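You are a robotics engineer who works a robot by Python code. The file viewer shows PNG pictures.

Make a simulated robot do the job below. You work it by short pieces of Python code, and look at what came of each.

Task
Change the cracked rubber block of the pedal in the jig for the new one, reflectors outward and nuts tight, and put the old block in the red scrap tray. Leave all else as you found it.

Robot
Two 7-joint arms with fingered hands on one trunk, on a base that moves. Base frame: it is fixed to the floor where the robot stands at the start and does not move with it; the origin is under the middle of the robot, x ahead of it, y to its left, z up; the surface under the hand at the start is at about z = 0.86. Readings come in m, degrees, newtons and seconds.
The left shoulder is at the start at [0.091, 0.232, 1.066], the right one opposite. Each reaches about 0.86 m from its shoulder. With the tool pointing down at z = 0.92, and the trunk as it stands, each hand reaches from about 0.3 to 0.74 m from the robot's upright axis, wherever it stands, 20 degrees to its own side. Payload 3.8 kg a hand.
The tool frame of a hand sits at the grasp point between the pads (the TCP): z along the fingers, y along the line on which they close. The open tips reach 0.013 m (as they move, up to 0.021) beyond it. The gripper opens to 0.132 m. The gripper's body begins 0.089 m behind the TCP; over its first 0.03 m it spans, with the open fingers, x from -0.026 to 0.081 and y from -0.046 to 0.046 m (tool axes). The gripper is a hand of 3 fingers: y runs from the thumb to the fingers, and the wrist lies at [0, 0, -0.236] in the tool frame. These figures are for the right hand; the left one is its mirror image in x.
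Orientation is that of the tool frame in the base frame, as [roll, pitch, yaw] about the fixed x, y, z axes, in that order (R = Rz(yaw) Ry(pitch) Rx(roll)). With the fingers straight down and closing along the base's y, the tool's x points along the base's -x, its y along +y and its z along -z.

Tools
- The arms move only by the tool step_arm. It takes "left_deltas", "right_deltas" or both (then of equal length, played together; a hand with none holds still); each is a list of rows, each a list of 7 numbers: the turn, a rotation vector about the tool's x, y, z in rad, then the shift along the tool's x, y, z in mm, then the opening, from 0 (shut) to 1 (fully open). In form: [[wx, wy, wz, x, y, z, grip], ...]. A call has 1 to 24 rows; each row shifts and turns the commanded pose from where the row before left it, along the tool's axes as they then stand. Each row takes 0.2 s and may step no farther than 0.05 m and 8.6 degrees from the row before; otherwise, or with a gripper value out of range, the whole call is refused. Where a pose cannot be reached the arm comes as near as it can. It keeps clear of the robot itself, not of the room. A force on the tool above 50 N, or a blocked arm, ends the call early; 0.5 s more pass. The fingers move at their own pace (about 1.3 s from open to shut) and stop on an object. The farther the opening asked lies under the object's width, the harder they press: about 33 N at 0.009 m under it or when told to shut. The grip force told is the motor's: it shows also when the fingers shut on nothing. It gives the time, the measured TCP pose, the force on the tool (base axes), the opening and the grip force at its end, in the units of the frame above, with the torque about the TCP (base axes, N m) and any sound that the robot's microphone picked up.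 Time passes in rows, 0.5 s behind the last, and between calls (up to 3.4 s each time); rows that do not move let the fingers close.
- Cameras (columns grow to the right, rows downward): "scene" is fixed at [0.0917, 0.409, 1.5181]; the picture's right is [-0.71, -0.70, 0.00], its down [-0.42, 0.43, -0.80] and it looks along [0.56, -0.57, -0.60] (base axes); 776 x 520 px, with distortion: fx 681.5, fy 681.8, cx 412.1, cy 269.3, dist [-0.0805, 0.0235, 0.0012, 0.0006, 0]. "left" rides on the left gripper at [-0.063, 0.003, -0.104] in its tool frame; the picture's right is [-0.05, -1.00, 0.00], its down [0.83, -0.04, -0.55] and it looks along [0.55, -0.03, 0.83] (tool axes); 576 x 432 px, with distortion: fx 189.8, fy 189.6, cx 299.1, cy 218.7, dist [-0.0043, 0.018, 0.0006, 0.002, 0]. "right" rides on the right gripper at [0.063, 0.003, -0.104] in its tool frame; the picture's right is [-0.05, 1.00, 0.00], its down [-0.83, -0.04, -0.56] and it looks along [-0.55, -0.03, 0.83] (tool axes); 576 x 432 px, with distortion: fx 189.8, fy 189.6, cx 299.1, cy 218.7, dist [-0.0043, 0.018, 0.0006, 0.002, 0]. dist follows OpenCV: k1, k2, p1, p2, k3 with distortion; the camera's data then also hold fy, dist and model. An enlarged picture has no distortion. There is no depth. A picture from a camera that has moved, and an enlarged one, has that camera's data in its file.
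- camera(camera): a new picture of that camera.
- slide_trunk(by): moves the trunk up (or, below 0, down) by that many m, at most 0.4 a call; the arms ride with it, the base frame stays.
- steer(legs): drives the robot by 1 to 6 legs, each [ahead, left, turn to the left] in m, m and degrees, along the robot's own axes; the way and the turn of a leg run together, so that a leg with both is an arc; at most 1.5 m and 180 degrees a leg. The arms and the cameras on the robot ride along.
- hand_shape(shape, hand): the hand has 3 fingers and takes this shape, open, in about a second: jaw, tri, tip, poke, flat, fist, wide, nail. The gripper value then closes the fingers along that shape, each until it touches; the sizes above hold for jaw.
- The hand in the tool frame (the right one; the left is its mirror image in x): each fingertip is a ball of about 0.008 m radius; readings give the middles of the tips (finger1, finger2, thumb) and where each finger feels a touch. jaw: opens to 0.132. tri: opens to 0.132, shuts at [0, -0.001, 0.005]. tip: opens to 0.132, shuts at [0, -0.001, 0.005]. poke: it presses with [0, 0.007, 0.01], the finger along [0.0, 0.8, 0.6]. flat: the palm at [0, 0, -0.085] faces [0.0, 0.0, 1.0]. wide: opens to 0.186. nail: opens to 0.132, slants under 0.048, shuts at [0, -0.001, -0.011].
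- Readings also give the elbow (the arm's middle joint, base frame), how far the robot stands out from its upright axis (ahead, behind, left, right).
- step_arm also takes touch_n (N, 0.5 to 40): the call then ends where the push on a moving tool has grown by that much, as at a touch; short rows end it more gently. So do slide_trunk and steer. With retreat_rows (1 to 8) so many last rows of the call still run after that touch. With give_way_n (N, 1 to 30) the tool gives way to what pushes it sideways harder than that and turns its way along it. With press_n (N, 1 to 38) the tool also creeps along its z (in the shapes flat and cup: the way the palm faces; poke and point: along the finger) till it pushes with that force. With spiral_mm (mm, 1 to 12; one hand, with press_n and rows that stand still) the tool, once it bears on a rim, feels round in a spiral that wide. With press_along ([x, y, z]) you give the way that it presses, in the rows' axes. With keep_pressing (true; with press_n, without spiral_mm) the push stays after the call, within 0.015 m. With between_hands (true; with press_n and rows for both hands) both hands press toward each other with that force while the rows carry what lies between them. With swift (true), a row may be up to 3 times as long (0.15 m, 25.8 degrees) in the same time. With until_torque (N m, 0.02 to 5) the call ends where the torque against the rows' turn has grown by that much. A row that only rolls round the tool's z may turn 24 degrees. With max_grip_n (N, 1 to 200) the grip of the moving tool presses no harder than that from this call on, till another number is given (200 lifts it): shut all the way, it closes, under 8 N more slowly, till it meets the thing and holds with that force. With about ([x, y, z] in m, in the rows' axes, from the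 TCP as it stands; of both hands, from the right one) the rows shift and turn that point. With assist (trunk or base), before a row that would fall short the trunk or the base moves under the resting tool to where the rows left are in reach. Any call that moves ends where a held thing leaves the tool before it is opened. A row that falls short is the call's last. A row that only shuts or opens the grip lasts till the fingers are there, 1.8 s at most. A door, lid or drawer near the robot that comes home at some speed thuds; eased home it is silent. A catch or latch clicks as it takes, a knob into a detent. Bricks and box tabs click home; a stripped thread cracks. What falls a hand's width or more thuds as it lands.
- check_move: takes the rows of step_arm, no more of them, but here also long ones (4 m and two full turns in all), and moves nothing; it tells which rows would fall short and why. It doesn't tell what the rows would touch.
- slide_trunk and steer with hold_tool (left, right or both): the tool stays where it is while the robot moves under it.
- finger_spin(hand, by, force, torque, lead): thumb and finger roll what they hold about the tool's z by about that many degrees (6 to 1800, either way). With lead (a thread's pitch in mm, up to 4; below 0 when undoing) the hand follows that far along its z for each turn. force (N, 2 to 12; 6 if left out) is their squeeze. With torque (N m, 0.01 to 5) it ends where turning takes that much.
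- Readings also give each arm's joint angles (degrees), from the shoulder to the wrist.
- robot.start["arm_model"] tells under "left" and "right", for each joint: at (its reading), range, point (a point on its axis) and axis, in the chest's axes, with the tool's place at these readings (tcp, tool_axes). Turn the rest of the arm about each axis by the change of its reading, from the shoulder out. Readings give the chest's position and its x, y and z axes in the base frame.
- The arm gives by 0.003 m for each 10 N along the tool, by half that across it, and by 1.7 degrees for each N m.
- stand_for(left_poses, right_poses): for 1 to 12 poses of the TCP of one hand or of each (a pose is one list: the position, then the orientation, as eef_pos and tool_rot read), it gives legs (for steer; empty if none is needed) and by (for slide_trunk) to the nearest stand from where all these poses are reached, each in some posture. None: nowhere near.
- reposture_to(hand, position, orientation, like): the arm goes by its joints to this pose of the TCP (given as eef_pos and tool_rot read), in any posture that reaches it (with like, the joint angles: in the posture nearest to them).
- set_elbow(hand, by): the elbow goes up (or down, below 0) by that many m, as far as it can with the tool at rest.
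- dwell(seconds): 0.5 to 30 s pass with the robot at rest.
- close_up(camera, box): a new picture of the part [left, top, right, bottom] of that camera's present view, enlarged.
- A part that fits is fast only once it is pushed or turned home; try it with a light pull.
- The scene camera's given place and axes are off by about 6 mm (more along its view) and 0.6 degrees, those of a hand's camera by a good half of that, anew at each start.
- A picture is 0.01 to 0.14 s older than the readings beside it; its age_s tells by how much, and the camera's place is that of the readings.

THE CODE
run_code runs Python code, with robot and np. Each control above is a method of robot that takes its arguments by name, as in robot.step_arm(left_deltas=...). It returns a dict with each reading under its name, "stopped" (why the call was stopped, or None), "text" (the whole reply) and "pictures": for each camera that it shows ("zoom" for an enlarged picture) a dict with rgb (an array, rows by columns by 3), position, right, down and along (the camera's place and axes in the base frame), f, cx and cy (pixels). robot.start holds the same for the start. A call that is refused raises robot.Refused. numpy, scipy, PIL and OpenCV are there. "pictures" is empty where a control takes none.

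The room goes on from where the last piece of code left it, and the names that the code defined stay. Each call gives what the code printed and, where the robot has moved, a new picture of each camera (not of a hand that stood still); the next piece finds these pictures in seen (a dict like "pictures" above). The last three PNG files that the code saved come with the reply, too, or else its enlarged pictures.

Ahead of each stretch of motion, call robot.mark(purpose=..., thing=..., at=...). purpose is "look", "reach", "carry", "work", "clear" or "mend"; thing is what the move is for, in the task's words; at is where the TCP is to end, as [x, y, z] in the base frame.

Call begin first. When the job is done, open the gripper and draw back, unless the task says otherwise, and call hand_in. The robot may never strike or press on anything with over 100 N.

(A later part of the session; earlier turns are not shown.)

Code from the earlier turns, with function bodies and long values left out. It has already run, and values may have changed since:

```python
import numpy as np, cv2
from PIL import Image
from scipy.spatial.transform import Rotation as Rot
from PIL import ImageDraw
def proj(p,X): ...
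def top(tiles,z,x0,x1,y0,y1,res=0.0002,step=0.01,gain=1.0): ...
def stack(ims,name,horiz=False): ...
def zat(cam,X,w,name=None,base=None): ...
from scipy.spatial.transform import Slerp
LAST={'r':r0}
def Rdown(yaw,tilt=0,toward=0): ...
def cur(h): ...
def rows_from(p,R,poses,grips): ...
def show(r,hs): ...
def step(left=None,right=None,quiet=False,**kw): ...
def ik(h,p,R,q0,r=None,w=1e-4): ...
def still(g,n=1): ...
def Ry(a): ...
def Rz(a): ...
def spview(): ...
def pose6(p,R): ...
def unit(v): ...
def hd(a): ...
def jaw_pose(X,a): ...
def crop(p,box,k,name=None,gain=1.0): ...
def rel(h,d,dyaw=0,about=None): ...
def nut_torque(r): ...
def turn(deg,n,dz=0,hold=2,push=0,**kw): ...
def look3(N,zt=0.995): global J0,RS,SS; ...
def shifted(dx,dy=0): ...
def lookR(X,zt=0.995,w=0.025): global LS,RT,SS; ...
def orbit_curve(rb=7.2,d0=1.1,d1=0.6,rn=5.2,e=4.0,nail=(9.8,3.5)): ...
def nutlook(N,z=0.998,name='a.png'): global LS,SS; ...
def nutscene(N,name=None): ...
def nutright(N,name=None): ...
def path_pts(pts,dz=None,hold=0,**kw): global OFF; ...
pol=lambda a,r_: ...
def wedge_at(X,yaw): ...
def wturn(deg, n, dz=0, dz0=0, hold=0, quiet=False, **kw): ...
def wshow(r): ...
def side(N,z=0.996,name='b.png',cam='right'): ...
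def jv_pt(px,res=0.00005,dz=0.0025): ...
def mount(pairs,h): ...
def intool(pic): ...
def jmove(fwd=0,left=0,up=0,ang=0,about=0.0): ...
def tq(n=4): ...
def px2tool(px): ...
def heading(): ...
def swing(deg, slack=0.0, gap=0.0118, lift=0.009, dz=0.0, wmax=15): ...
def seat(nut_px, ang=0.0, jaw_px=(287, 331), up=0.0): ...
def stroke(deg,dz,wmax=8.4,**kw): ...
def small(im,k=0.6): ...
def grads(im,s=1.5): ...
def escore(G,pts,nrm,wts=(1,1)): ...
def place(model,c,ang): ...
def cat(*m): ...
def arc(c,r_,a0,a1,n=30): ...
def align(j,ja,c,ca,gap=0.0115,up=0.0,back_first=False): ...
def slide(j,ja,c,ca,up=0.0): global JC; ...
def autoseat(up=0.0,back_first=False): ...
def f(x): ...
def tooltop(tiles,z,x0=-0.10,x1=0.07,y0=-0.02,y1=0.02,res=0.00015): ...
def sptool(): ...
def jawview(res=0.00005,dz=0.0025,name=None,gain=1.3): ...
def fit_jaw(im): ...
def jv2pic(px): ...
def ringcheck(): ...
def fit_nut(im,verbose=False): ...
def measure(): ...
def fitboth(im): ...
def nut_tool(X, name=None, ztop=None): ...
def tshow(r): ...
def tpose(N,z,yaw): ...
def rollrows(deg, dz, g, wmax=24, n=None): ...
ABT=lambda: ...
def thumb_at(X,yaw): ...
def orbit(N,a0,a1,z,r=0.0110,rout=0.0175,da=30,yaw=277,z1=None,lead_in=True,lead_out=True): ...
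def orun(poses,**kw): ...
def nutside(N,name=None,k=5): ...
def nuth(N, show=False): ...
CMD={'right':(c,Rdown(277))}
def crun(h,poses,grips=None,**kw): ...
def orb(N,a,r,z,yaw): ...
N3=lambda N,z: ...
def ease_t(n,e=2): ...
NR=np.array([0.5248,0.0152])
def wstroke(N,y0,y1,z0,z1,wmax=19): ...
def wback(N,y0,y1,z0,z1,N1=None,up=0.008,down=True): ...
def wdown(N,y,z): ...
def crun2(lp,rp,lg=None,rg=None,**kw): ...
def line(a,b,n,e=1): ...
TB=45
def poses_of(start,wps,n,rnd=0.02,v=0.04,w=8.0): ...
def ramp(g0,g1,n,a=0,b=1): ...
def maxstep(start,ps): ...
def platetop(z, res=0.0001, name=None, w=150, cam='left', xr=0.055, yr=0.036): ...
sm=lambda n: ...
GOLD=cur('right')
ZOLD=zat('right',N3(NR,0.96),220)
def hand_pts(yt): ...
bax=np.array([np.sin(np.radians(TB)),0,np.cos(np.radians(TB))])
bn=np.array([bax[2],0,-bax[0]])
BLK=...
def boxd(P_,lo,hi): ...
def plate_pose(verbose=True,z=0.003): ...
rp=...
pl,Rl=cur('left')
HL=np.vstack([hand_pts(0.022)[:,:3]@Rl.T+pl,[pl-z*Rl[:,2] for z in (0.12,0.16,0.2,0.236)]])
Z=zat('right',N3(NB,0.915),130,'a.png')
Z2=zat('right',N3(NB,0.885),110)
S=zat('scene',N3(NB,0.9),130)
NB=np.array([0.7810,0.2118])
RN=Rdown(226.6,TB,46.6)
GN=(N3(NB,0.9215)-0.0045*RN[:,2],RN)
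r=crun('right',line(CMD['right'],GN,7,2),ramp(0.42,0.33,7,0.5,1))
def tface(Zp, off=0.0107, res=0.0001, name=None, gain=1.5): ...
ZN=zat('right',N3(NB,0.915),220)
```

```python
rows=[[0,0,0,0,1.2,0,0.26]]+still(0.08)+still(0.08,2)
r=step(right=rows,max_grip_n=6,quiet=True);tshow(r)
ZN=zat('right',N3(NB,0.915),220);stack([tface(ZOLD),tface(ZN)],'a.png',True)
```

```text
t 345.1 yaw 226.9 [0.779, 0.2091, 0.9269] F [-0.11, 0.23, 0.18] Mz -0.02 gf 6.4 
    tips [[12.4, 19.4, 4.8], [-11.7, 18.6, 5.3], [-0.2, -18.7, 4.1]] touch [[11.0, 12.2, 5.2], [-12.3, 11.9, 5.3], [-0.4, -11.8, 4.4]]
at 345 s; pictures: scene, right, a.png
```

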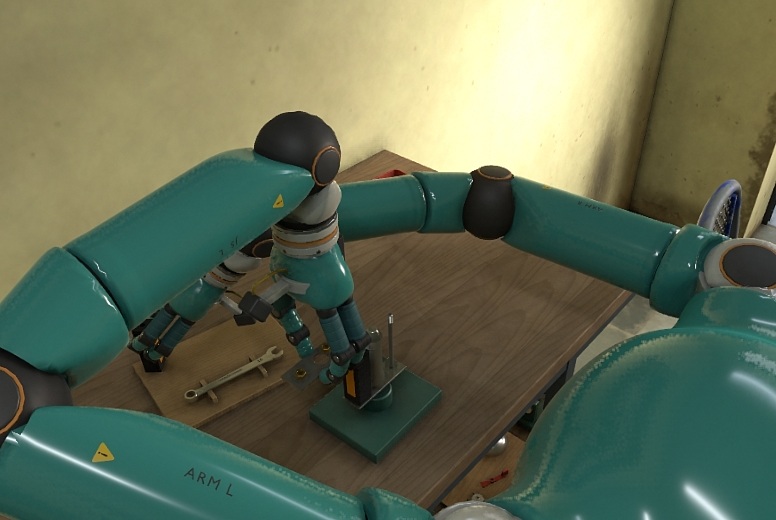

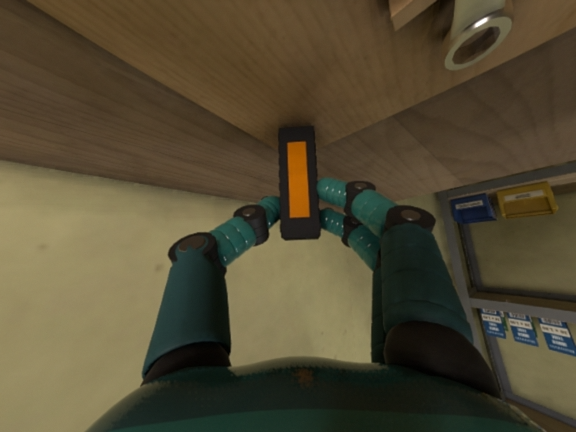

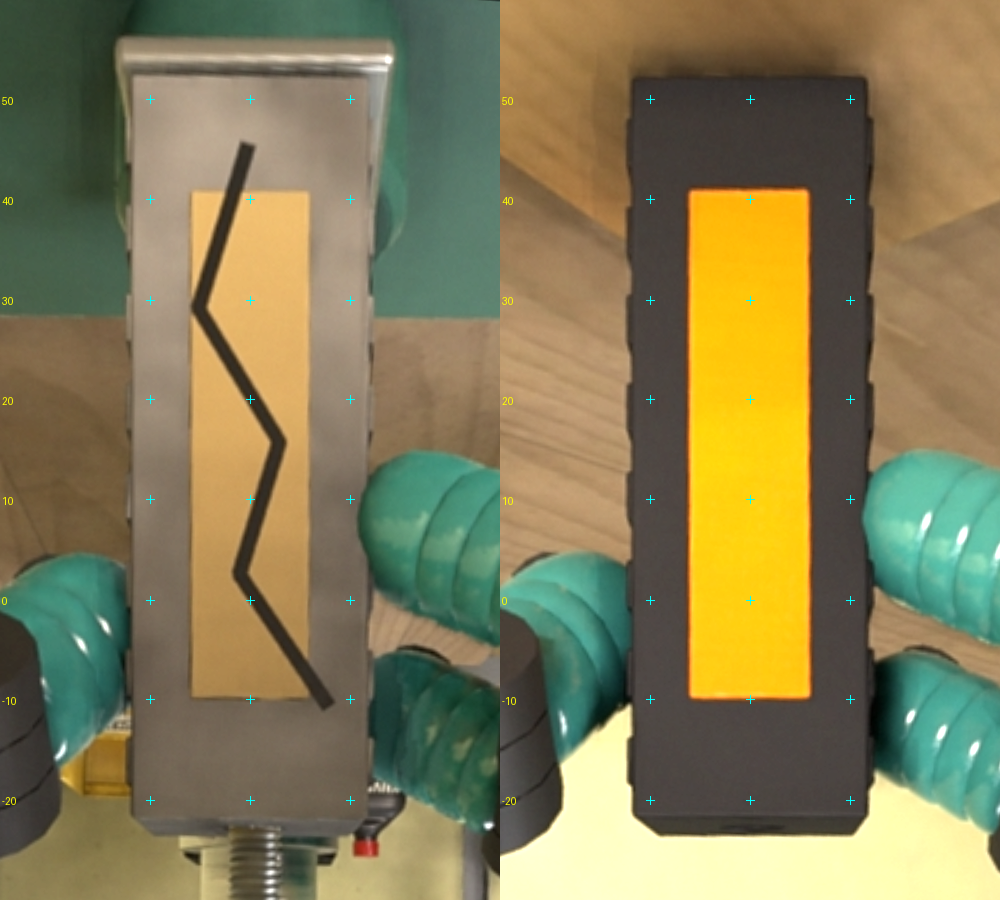

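```python
CMD['right']=cur('right');p,R=CMD['right'];Ry_=lambda y:Rdown(y,TB,y-180)
OV=(np.array([0.5262,0.0120,1.0665]),GOLD[1])
rp=poses_of(CMD['right'],[(p+[0,-0.002,0.03],R),((0.71,0.06,1.05),Ry_(248)),((0.60,0.010,1.074),Ry_(272)),OV],18,rnd=0.04)
print(maxstep(CMD['right'],rp));t=robot.check_move(right_deltas=rows_from(*CMD['right'],rp,[0.08]*18))['text'];print(t)
q=LAST['r']['right_joint angles'];HR=hand_pts(0.018);HLr=np.r_[hand_pts(0.022)[:,3],[0.046]*4];PLp=np.array([pl+Rl@np.array([x,y,0.004]) for x in (-0.044,0,0.045) for y in (-0.015,0.015)])
HLa=np.vstack([HL,PLp]);HLr=np.r_[HLr,[0]*6];gaps=[]
for pp,RR in rp:
    s_=ik('right',pp,RR,q);q=s_[0];w=pp-0.236*RR[:,2];seg=np.array([w+(s_[2]-w)*k for k in np.linspace(0,1,15)]+[w+(pp-w)*k for k in np.linspace(0,0.5,8)])
    A=np.vstack([seg,HR[:,:3]@RR.T+pp,BLK[:,:3]@RR.T+pp]);rr=np.r_[[0.05]*23,HR[:,3],BLK[:,3]]
    gaps.append((np.linalg.norm(A[:,None]-HLa[None],axis=2)-rr[:,None]-HLr[None]).min())
print(np.round(gaps,3))
if t.startswith('every row') and min(gaps)>0.025:
    robot.mark(purpose='carry',thing='new rubber block',at=[float(v) for v in GOLD[0]])
    r=crun('right',rp,max_grip_n=14);tshow(r);print(r['right_elbow'],r['right_tool_rot'])
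    ZN=zat('right',N3(NR,1.03),220);tface(ZN,name='a.png');X=N3(NR,1.005)
    A=zat('right',X,96);B=zat('left',X,96);C=zat('scene',X,130);stack([Image.fromarray(i['rgb']) for i in (A,B)],'b.png',True);Image.fromarray(C['rgb']).save('c.png');plate_pose()
```

```text
(np.float64(0.025), np.float64(4.8))
every row is in reach
right fingertips at the last pose, as now bent (base frame): [[0.507, 0.006, 1.054], [0.505, 0.023, 1.071], [0.544, 0.018, 1.063]]
[0.054 0.057 0.064 0.076 0.087 0.091 0.086 0.087 0.091 0.089 0.081 0.079
 0.077 0.078 0.07  0.062 0.06  0.058]
 t 349.1 yaw 276.5 [0.5249, 0.012, 1.0652] F [0.0, 0.6, 0.0] Mz 0.01 gf 13.7 
    tips [[12.1, 17.8, 4.8], [-12.1, 18.7, 5.2], [-0.5, -17.9, 4.5]] touch [[10.9, 11.8, 4.9], [-12.6, 11.8, 5.7], [-0.2, -11.1, 4.2]] 
[0.4948, -0.4108, 1.0839] [179.7, 45.2, -83.5]
plate top centre (tool mm) [ 1.   -0.21  3.2 ] rot [1.18 0.7  0.91] rms 0.02 ends [np.float64(-43.05), np.float64(45.88), np.float64(-43.42), np.float64(45.0)]
at 349 s; pictures: scene, right, a.png, b.png, c.png
```

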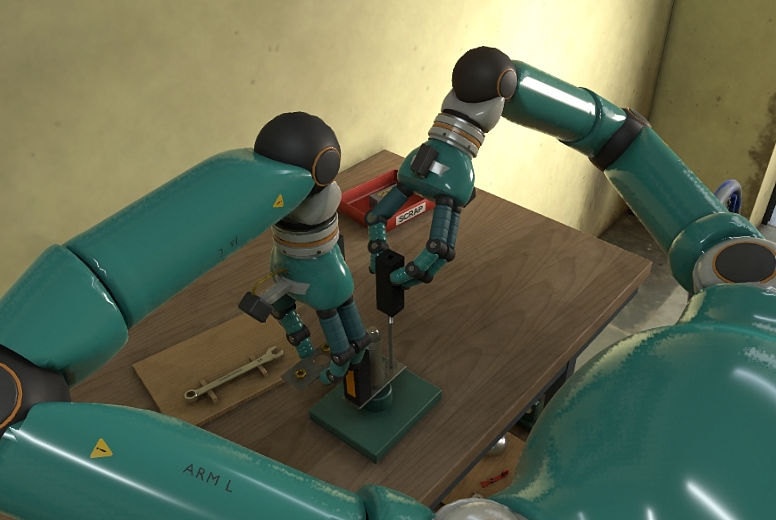

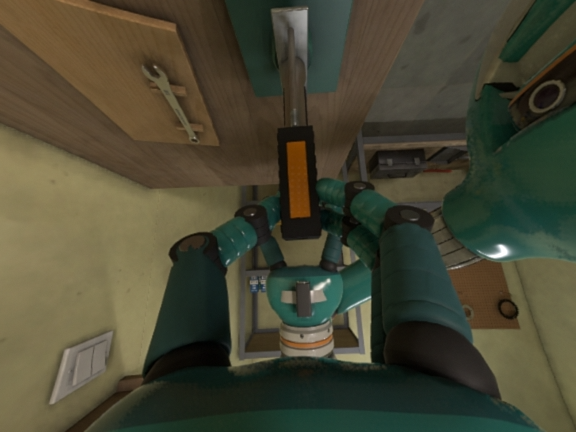

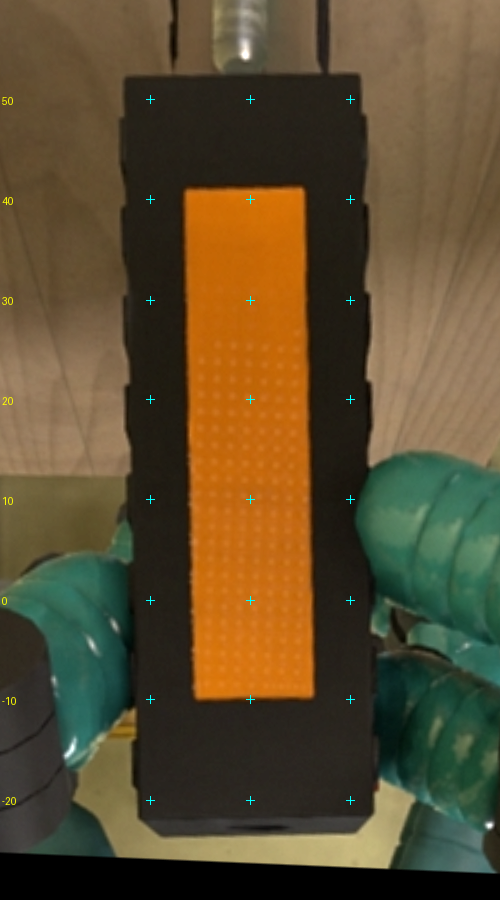

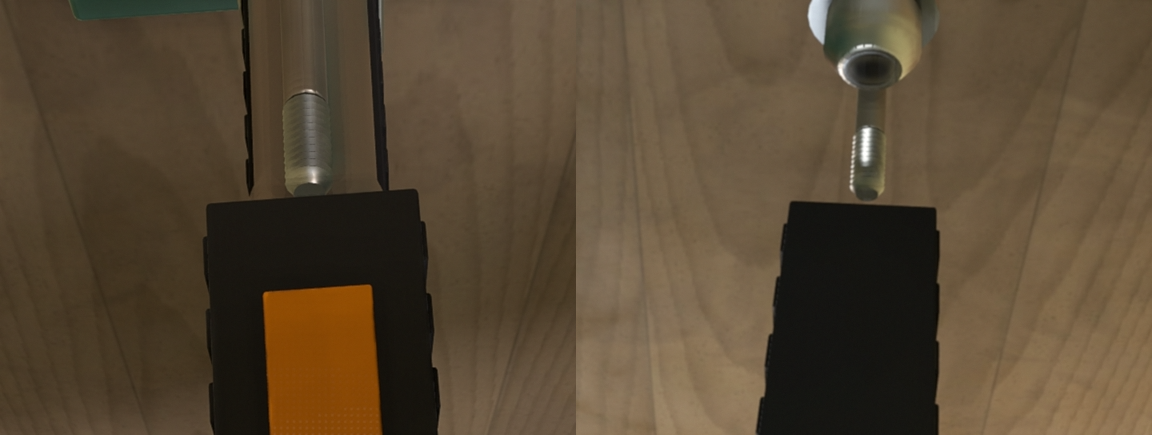

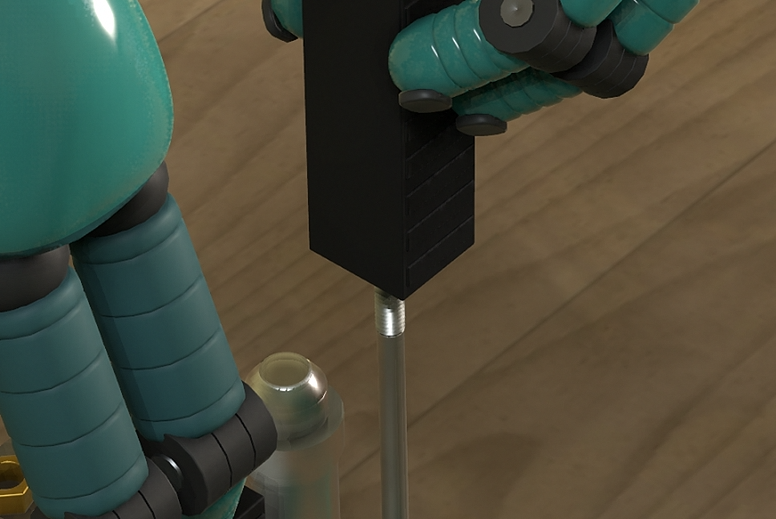

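```python
p,R=cur('right');bt=unit(bax+np.array([0,-0.0195,0]));B_=np.array([0,-0.00075,0.0045])+0.0525*bax
a=R@bt;Q=Rot.from_rotvec(np.cross(a,[0,0,-1])).as_matrix();print('lean',np.degrees(np.arcsin(np.linalg.norm(np.cross(a,[0,0,-1])))),a)
R2=Q@R;Xb=p+R@B_+[0.0006,-0.0001,0];print('bottom',Xb)
CMD['right']=(p,R);f=lambda z,Rr=R2:(N3(Xb,z)-Rr@B_,Rr)
poses=[f(Xb[2]-0.001,Slerp([0,1],Rot.from_matrix([R,R2]))(0.6).as_matrix())]+[f(z) for z in (1.006,1.003,1.0005,0.998,0.9955,0.992,0.988,0.984,0.980)]
r=crun('right',poses,touch_n=4);tshow(r)
C=zat('scene',N3(NR,0.99),130,'c.png')
```

```text
lean 0.927636415319748 [ 0.0153  0.0053 -0.9999]
bottom [0.5256 0.0153 1.0095]
stopped in row 7 (right hand): the force on the tool changed by as much as was asked; the commanded pose now lies on the row's line, as far along as the tool got t 351.0 yaw 276.1 [0.5266, 0.0135, 1.0555] F [0.3, -0.1, 0.0] Mz 0.01 gf 14.3 
    tips [[12.1, 17.8, 4.8], [-12.1, 18.7, 5.2], [-0.5, -17.9, 4.5]] touch [[10.4, 12.1, 5.8], [-12.1, 11.9, 4.9], [0.2, -12.1, 4.0]]
at 351 s; pictures: scene, right, c.png
```

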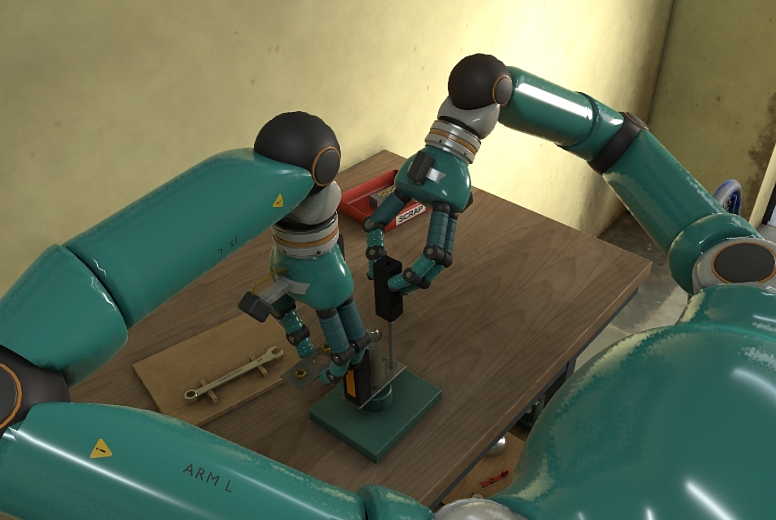

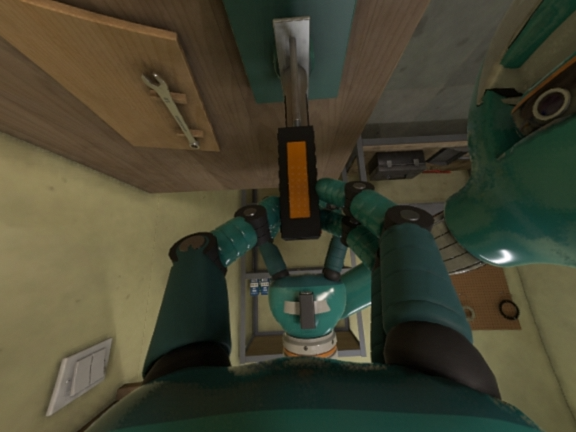

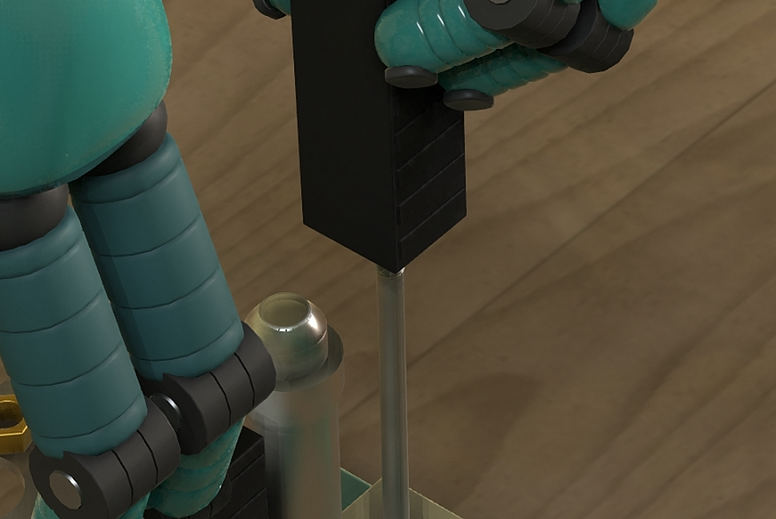

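```python
X=N3(NR,0.998);A=zat('right',X,96);B=zat('left',X,96);stack([Image.fromarray(np.clip(i['rgb']*1.5,0,255).astype(np.uint8)) for i in (A,B)],'b.png',True)
ZN=zat('right',N3(NR,1.02),220);tface(ZN,name='a.png');p,R=cur('right');print(p+R@B_,R@bt)
```

```text
[0.5263 0.0165 0.9998] [ 0.0075 -0.0025 -1.    ]
at 351 s; pictures: b.png, a.png
```

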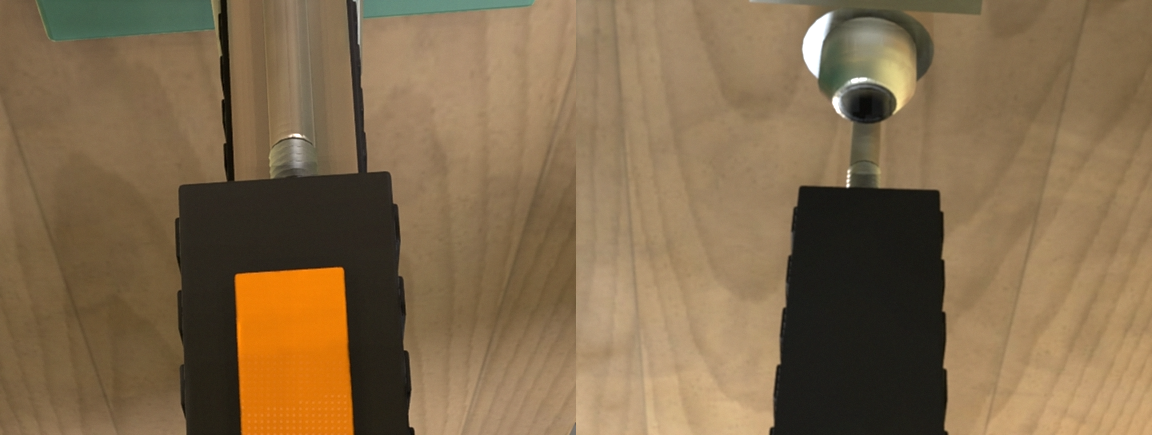

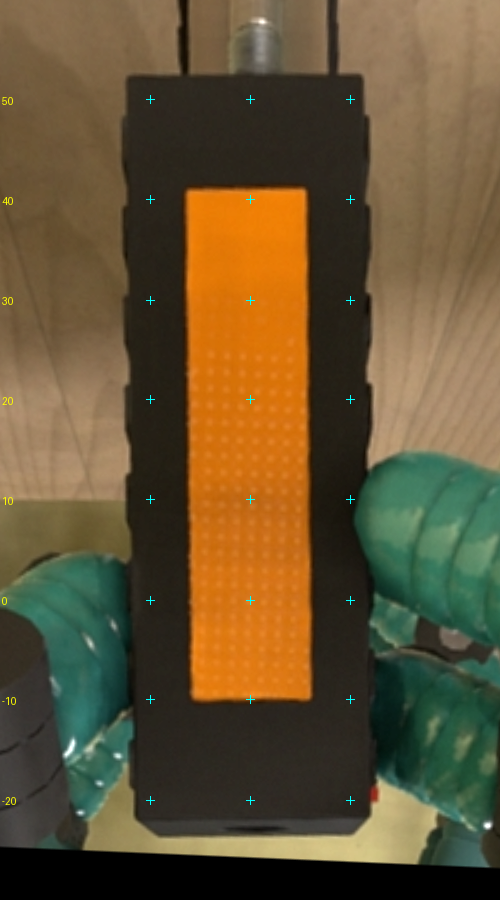

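```python
p,R=cur('right');CMD['right']=(p,R);Xb=p+R@B_+[-0.0010,-0.0006,0];R2=R
f=lambda z:(N3(Xb,z)-R2@B_,R2)
poses=[f(z) for z in (1.0002,0.9995,0.998,0.996,0.9935,0.990,0.986,0.982,0.979)]
r=crun('right',poses,touch_n=6);tshow(r);p,R=cur('right');print(p+R@B_,R@bt)
C=zat('scene',N3(NR,0.99),130,'c.png')
```

```text
t 353.3 yaw 276.1 [0.5268, 0.0132, 1.035] F [0.5, 0.1, 0.2] Mz 0.02 gf 14.2 
    tips [[12.1, 17.8, 4.8], [-12.1, 18.7, 5.2], [-0.5, -17.9, 4.5]] touch [[11.1, 11.3, 4.7], [-12.2, 11.0, 4.8], [-0.1, -11.9, 4.1]] 
[0.5265 0.0162 0.9793] [ 0.0075 -0.0025 -1.    ]
at 353 s; pictures: scene, right, c.png
```

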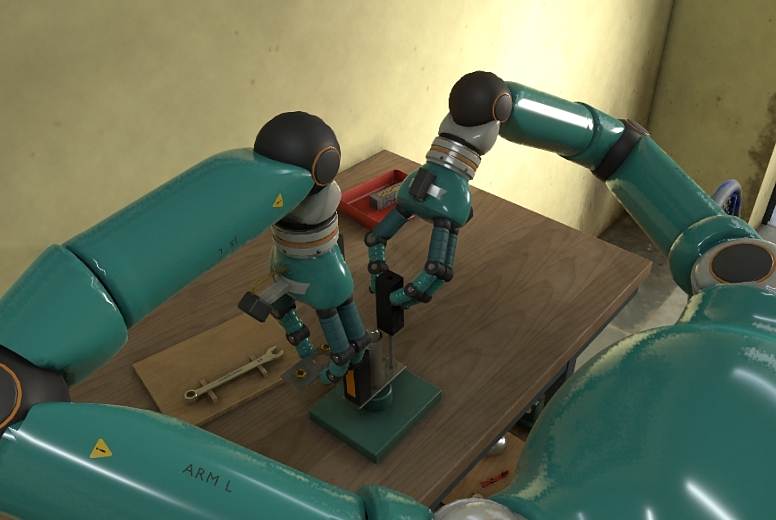

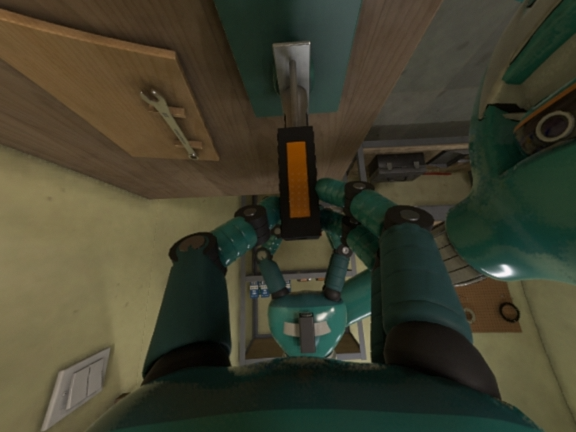

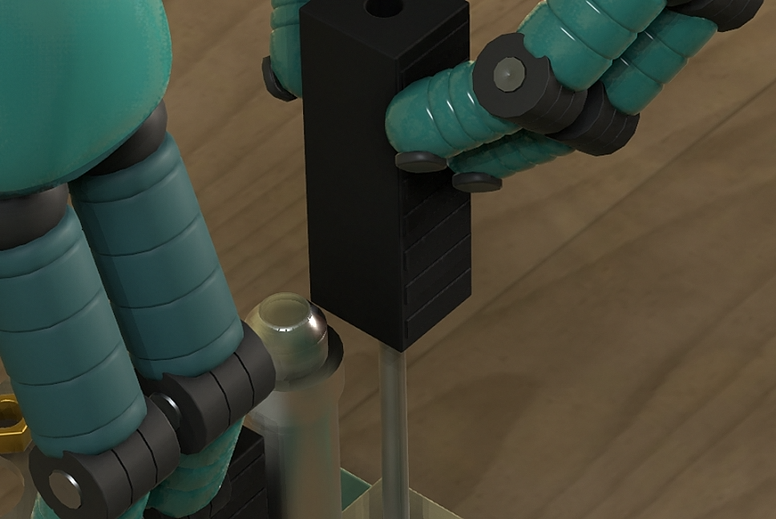

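```python
p,R=CMD['right'];R3=Rz(0.7)@R
end=(np.array([p[0]+0.0003,p[1],0.9665]),R3)
poses=line((p,R),(end[0]+[0,0,0.006],R3),12,1)+[(end[0]+[0,0,0.004],R3),(end[0]+[0,0,0.002],R3),end]
r=crun('right',poses,touch_n=4);tshow(r)
ZN=zat('right',N3(NR,0.96),220);stack([tface(ZOLD),tface(ZN)],'a.png',True);C=zat('scene',N3(NR,0.955),150,'c.png');plate_pose()
```

```text
stopped in row 15 (right hand): the force on the tool changed by as much as was asked; the commanded pose now lies on the row's line, as far along as the tool got t 357.5 yaw 276.6 [0.5248, 0.0124, 0.9692] F [0.3, 0.1, 1.3] Mz 0.0 gf 13.4 
    tips [[12.0, 17.2, 4.3], [-12.9, 17.2, 3.8], [-0.3, -18.6, 3.0]] touch [[10.8, 11.0, 5.1], [-12.6, 11.1, 4.5], [-0.3, -13.2, 3.7]] 
plate top centre (tool mm) [ 1.   -0.67  2.89] rot [ 0.56 -0.46  1.52] rms 0.03 ends [np.float64(-42.68), np.float64(45.27), np.float64(-43.37), np.float64(44.42)]
at 358 s; pictures: scene, right, a.png, c.png
```

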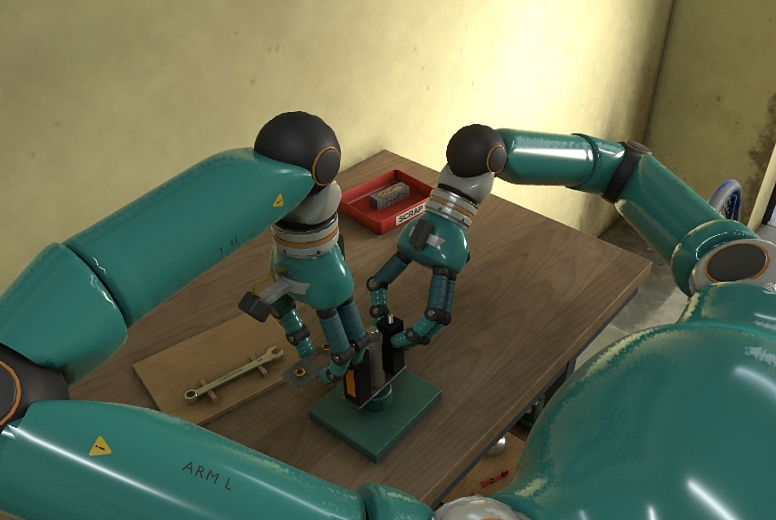

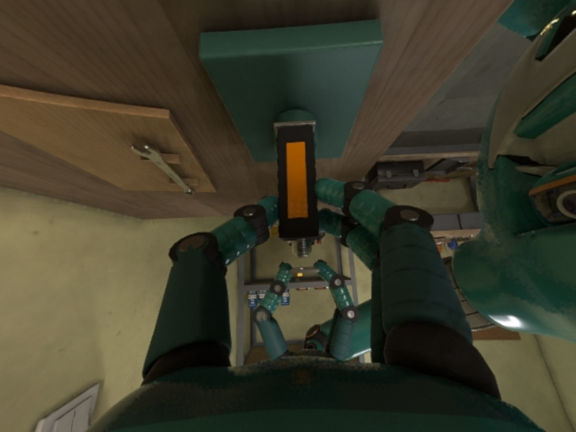

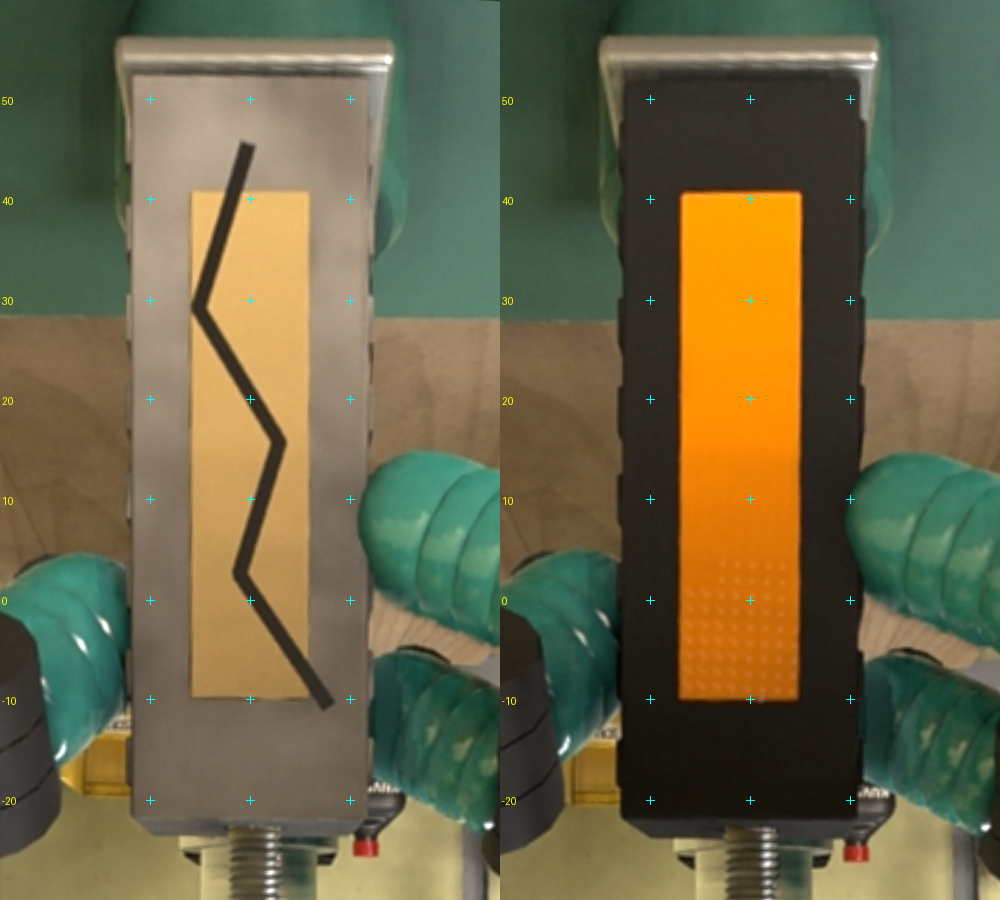

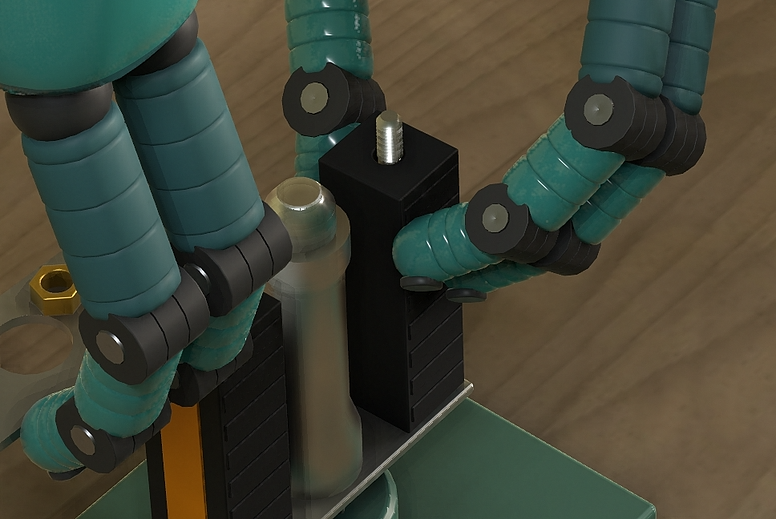

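```python
robot.mark(purpose='clear',thing='new rubber block',at=[float(v) for v in cur('right')[0]-0.05*cur('right')[1][:,2]])
CMD['right']=cur('right');p,R=CMD['right']
poses=[(p,R),(p,R),(p-0.003*R[:,2],R),(p-0.016*R[:,2],R),(p-0.034*R[:,2]+[0,0,0.002],R),(p-0.046*R[:,2]+[0,0,0.008],R)]
r=crun('right',poses,[0.27,0.36,0.42,0.48,0.55,0.6]);tshow(r)
PP=plate_pose();platetop(0.003,name='a.png');Z=zat('right',N3(NR,0.975),96);top([Z],0.988,0.50,0.55,-0.01,0.045,res=0.0001,gain=2.5).save('b.png')
```

```text
t 360.4 yaw 276.6 [0.5301, -0.0192, 1.0087] F [-0.6, 0.3, -0.1] Mz 0.02 gf 0.1 
    tips [[11.8, 46.9, 6.4], [-12.2, 48.0, 6.0], [-0.4, -47.3, 4.0]] touch [] 
plate top centre (tool mm) [ 0.74 -0.61  2.85] rot [ 0.62 -0.15  1.34] rms 0.08 ends [np.float64(-42.76), np.float64(45.26), np.float64(-43.79), np.float64(44.49)]
at 360 s; pictures: scene, right, a.png, b.png
```

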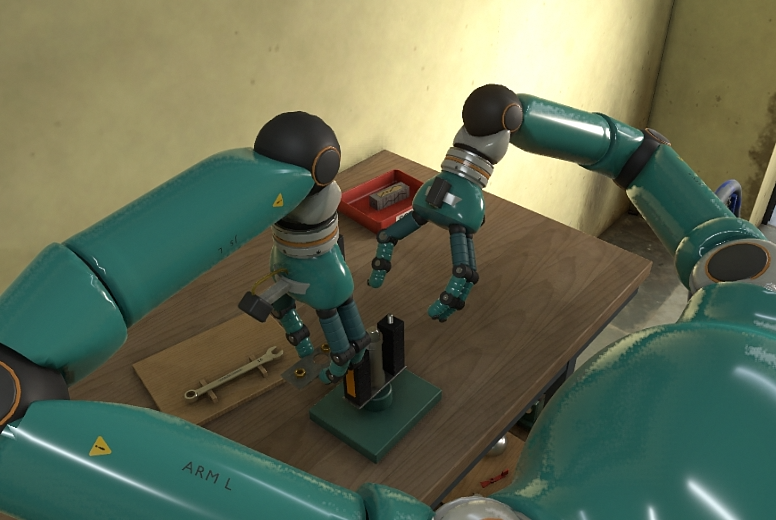

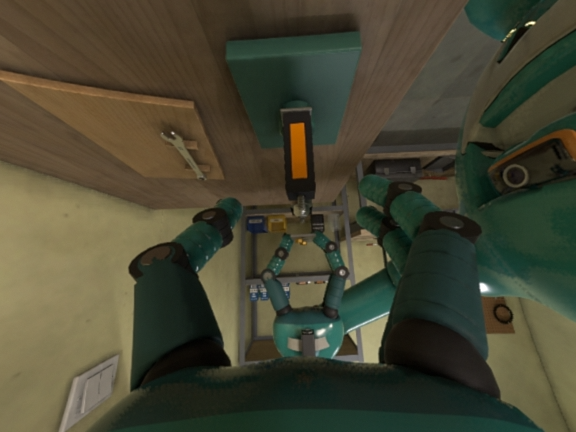

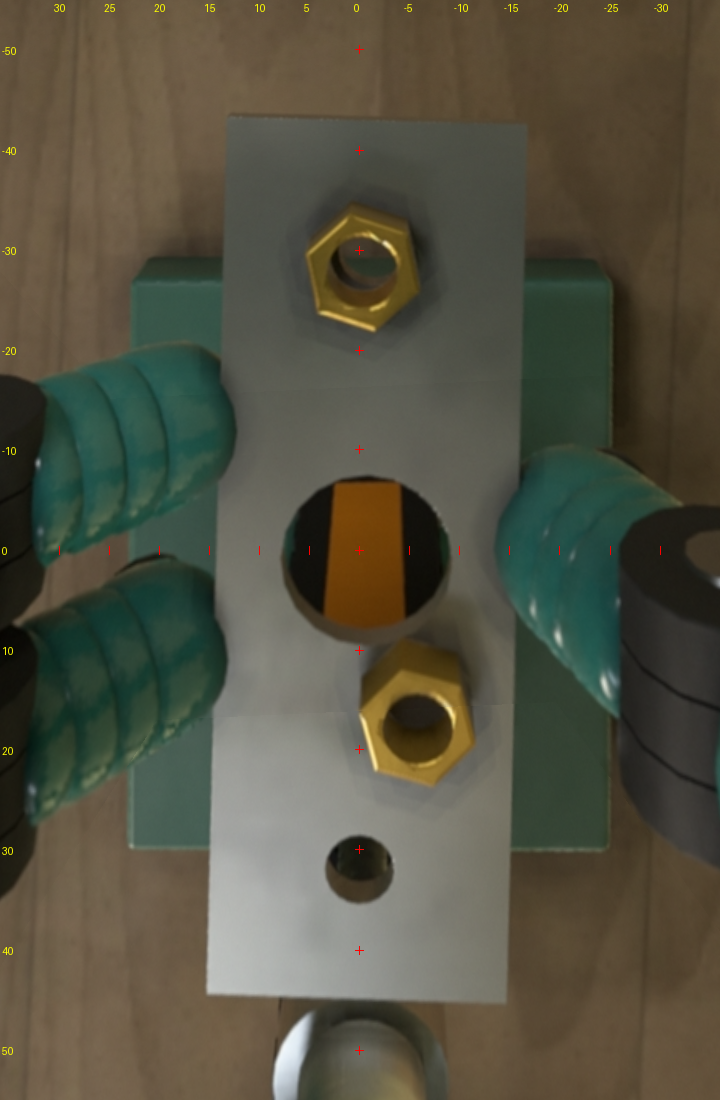

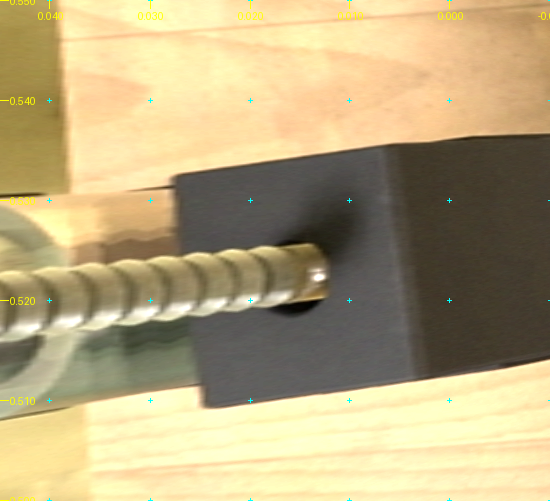

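```python
pl,Rl=cur('left');print(pl)
NRt=np.array([0.0140,-0.0054,-0.0021]);HRt=np.array([0.0318,0.0,-0.0021])
Nb=pl+Rl@NRt;Hb=pl+Rl@HRt;print(Nb,Hb)
RTh=Rdown(277,45,97);TH=np.array([0,-0.0675,0.004])
th=lambda X:(np.array(X)-RTh@TH,RTh)
OFFR=np.array([-0.0003,-0.001,0])
def hand_wide(yt):
    P_=[]
    for x,s in ((0.012,1),(-0.012,1),(0,-1)):
        ch=[(x,s*yt,0.0045,0.009),(x,s*(yt+0.003),-0.020,0.0125),(x,s*(yt+0.001),-0.050,0.014),(x,s*0.030,-0.092,0.014)]
        for a,b in zip(ch[:-1],ch[1:]):
            for t in np.linspace(0,1,6): P_.append(np.array(a)*(1-t)+np.array(b)*t)
    return np.array(P_)
BODY=np.array([[x,y,z,0.028] for x in (0,) for y in (-0.02,0,0.02) for z in (-0.11,-0.14)]+[[0,0,z,0.045] for z in (-0.17,-0.2,-0.236)])
BOXR=np.array([[-0.045,0,z,0.016] for z in (-0.115,-0.135,-0.155)]+[[0.063,0,-0.11,0.022]])
AR=np.vstack([hand_wide(0.067),BODY,BOXR]);AL=np.vstack([hand_pts(0.022)[:-12],BODY,BOXR*[-1,1,1,1]])
def gap(pr,Rr,pl,Rl,AR=AR):
    a=AR[:,:3]@Rr.T+pr;b=AL[:,:3]@Rl.T+pl;D=np.linalg.norm(a[:,None]-b[None],axis=2)-AR[:,3:4]-AL[None,:,3];i,j=np.unravel_index(D.argmin(),D.shape);return round(D.min(),4),AR[i,:3].round(3),AL[j,:3].round(3)
for X in (Nb+[0,0,0.0073],Nb+[0,0,0.012],Hb+[0,0,0.0073]): print(gap(*th(X),pl,Rl))
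HOV=th(Nb+OFFR+[0,-0.001,0.0115])
rp=poses_of(CMD['right'],[((0.505,0.005,1.038),RTh),(HOV[0]+[0.003,-0.04,0.006],RTh),HOV],11)
print([gap(*x,pl,Rl)[0] for x in rp]);print(robot.check_move(right_deltas=rows_from(*CMD['right'],rp,[0.88]*len(rp)))['text'])
```

```text
[0.5119 0.1284 1.0178]
[0.519  0.1152 1.0199] [0.5158 0.0968 1.0198]
(np.float64(0.0067), array([ 0.   , -0.067,  0.004]), array([ 0.   , -0.022,  0.004]))
(np.float64(0.0095), array([ 0.   , -0.067,  0.004]), array([ 0.   , -0.022,  0.004]))
(np.float64(0.013), array([ 0.   , -0.067,  0.004]), array([0.012, 0.022, 0.004]))
[np.float64(0.1023), np.float64(0.0926), np.float64(0.0833), np.float64(0.0749), np.float64(0.0682), np.float64(0.0612), np.float64(0.0477), np.float64(0.0333), np.float64(0.0212), np.float64(0.0147), np.float64(0.0105)]
every row is in reach
right fingertips at the last pose, as now bent (base frame): [[0.406, 0.091, 1.022], [0.403, 0.108, 1.039], [0.5, 0.11, 1.031]]
at 360 s; pictures: scene
```

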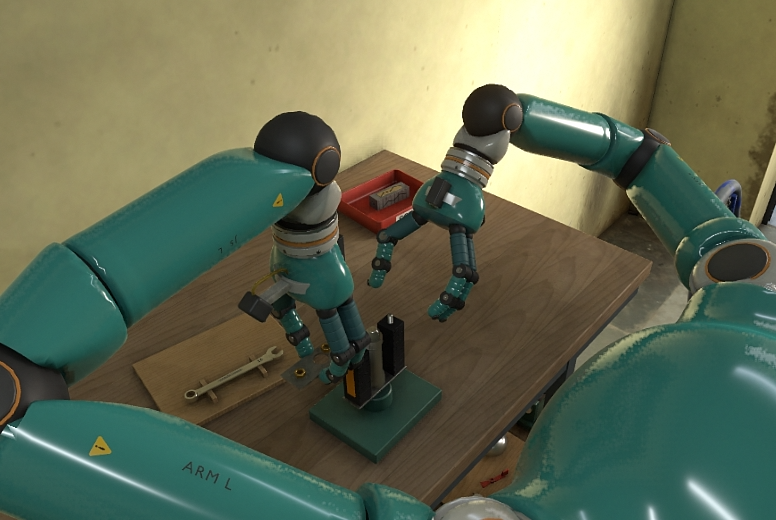

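```python
robot.mark(purpose='mend',thing='nut of the cracked block, lying on the plate',at=[float(v) for v in HOV[0]])
r=crun('right',rp,ramp(0.6,0.88,11,0,0.4));tshow(r);print(r['left_eef_pos'],r['left_tool_rot'])
pl,Rl=cur('left');p,R=cur('right');print('thumb in left tool',Rl.T@(p+R@np.array(r['right_fingertips'][2])-pl))
platetop(0.003,name='a.png');zat('right',pl+Rl@NRt,96,'b.png');zat('scene',pl+Rl@NRt,110,'c.png')
```

```text
t 363.0 yaw 277.1 [0.4518, 0.1021, 1.0354] F [-0.4, -0.3, -0.2] Mz 0.01 gf 0.1 
    tips [[12.2, 64.6, 6.1], [-12.1, 65.4, 5.5], [-0.6, -67.2, 4.1]] touch [] 
[0.5119, 0.1284, 1.0178] [-179.8, 0.3, -83.2]
thumb in left tool [ 0.015  -0.0044 -0.0149]
at 363 s; pictures: scene, right, a.png, b.png, c.png
```

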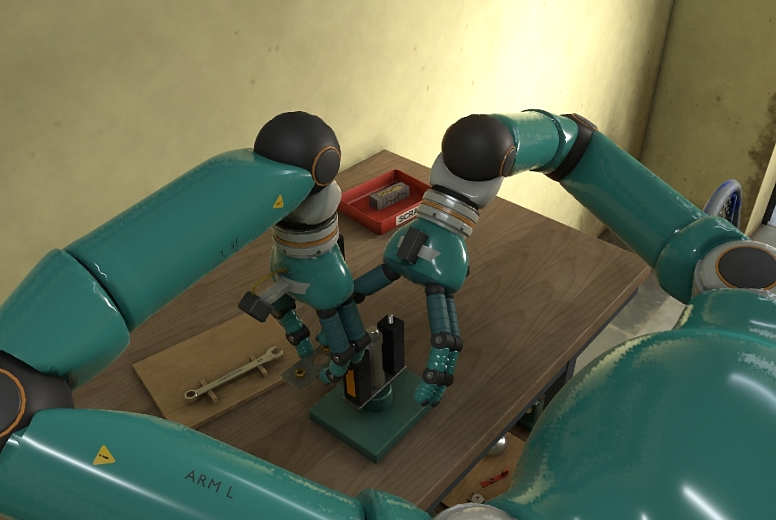

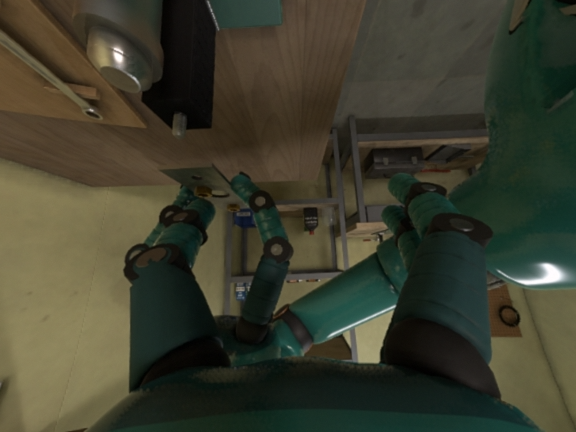

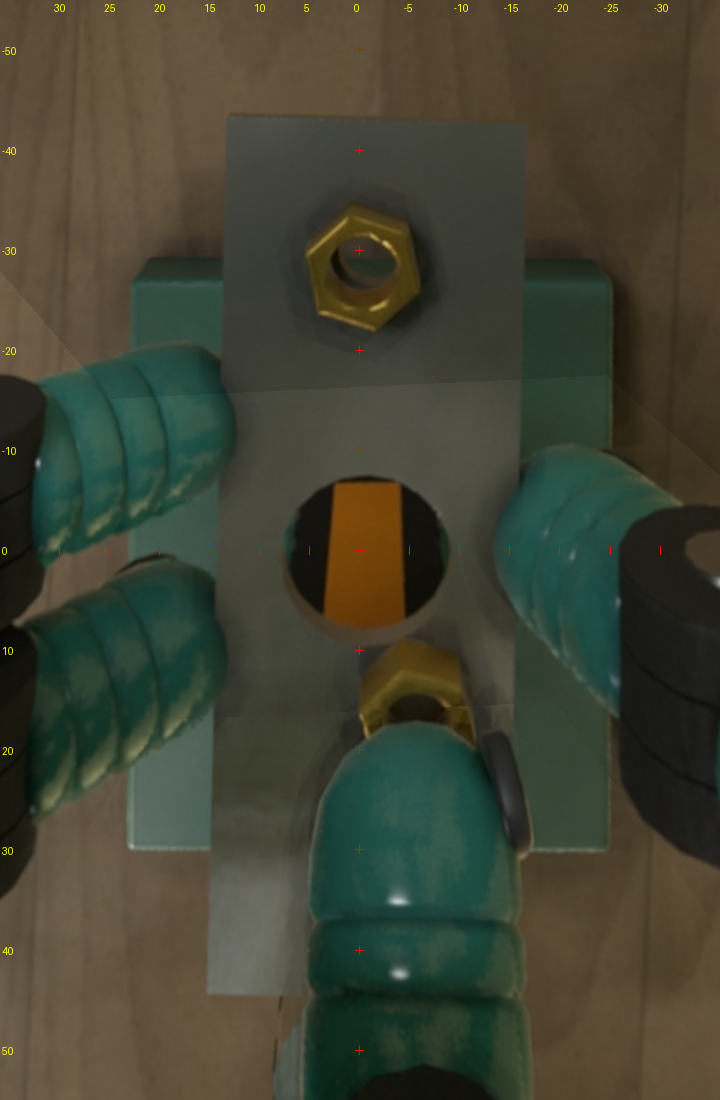

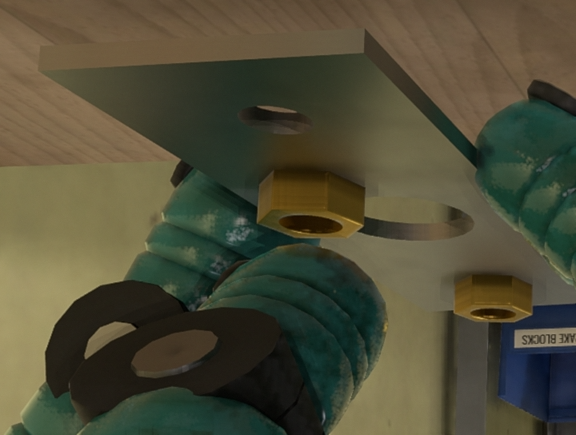

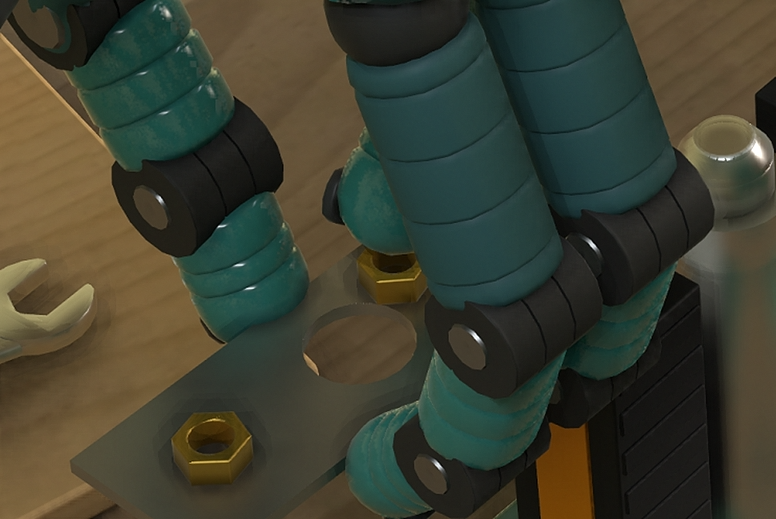

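```python
pl,Rl=cur('left');p,R=CMD['right'];d=Rl@np.array([-0.0011,-0.0012,0])
r=crun('right',[(p+d+[0,0,-0.001],R),(p+d+[0,0,-0.0028],R)])
DN=[float(v) for v in R.T@np.array([0,0,-1.])]
r=step(right=still(0.88,5),press_n=1.3,press_along=DN,keep_pressing=True,quiet=True);tshow(r);print(r['text'][-300:]);print('left F',r.get('left_mean force'))
pl,Rl=cur('left');p,R=cur('right');print('thumb in left tool',Rl.T@(p+R@np.array(r['right_fingertips'][2])-pl))
platetop(0.003,name='a.png');zat('right',pl+Rl@NRt,96,'b.png')
```

```text
t 365.0 yaw 277.2 [0.4529, 0.1049, 1.0301] F [-0.09, -0.2, 0.6] Mz -0.04 gf 0.0 
    tips [[12.2, 64.6, 6.1], [-12.1, 65.4, 5.5], [-0.6, -67.2, 4.1]] touch [None, None, [5.8, -69.2, 10.1]] 
turn about the tool's z of: [300.0, -90.0]
trunk travel left (down, up): [-0.35, 0.132]
robot x, y, heading: [0.1304, -0.0015, -0.1]
stands out: [0.469, 0.28, 0.477, 0.403]
chest position: [0.1788, 0.0008, 1.0455]
chest axes: [[0.8721, 0.0012, -0.4893], [-0.0014, 1.0, 0.0], [0.4893, 0.0007, 0.8721]]
left F [0.28, 0.0, -0.94]
thumb in left tool [ 0.0124 -0.0058 -0.0099]
at 365 s; pictures: scene, right, a.png, b.png
```

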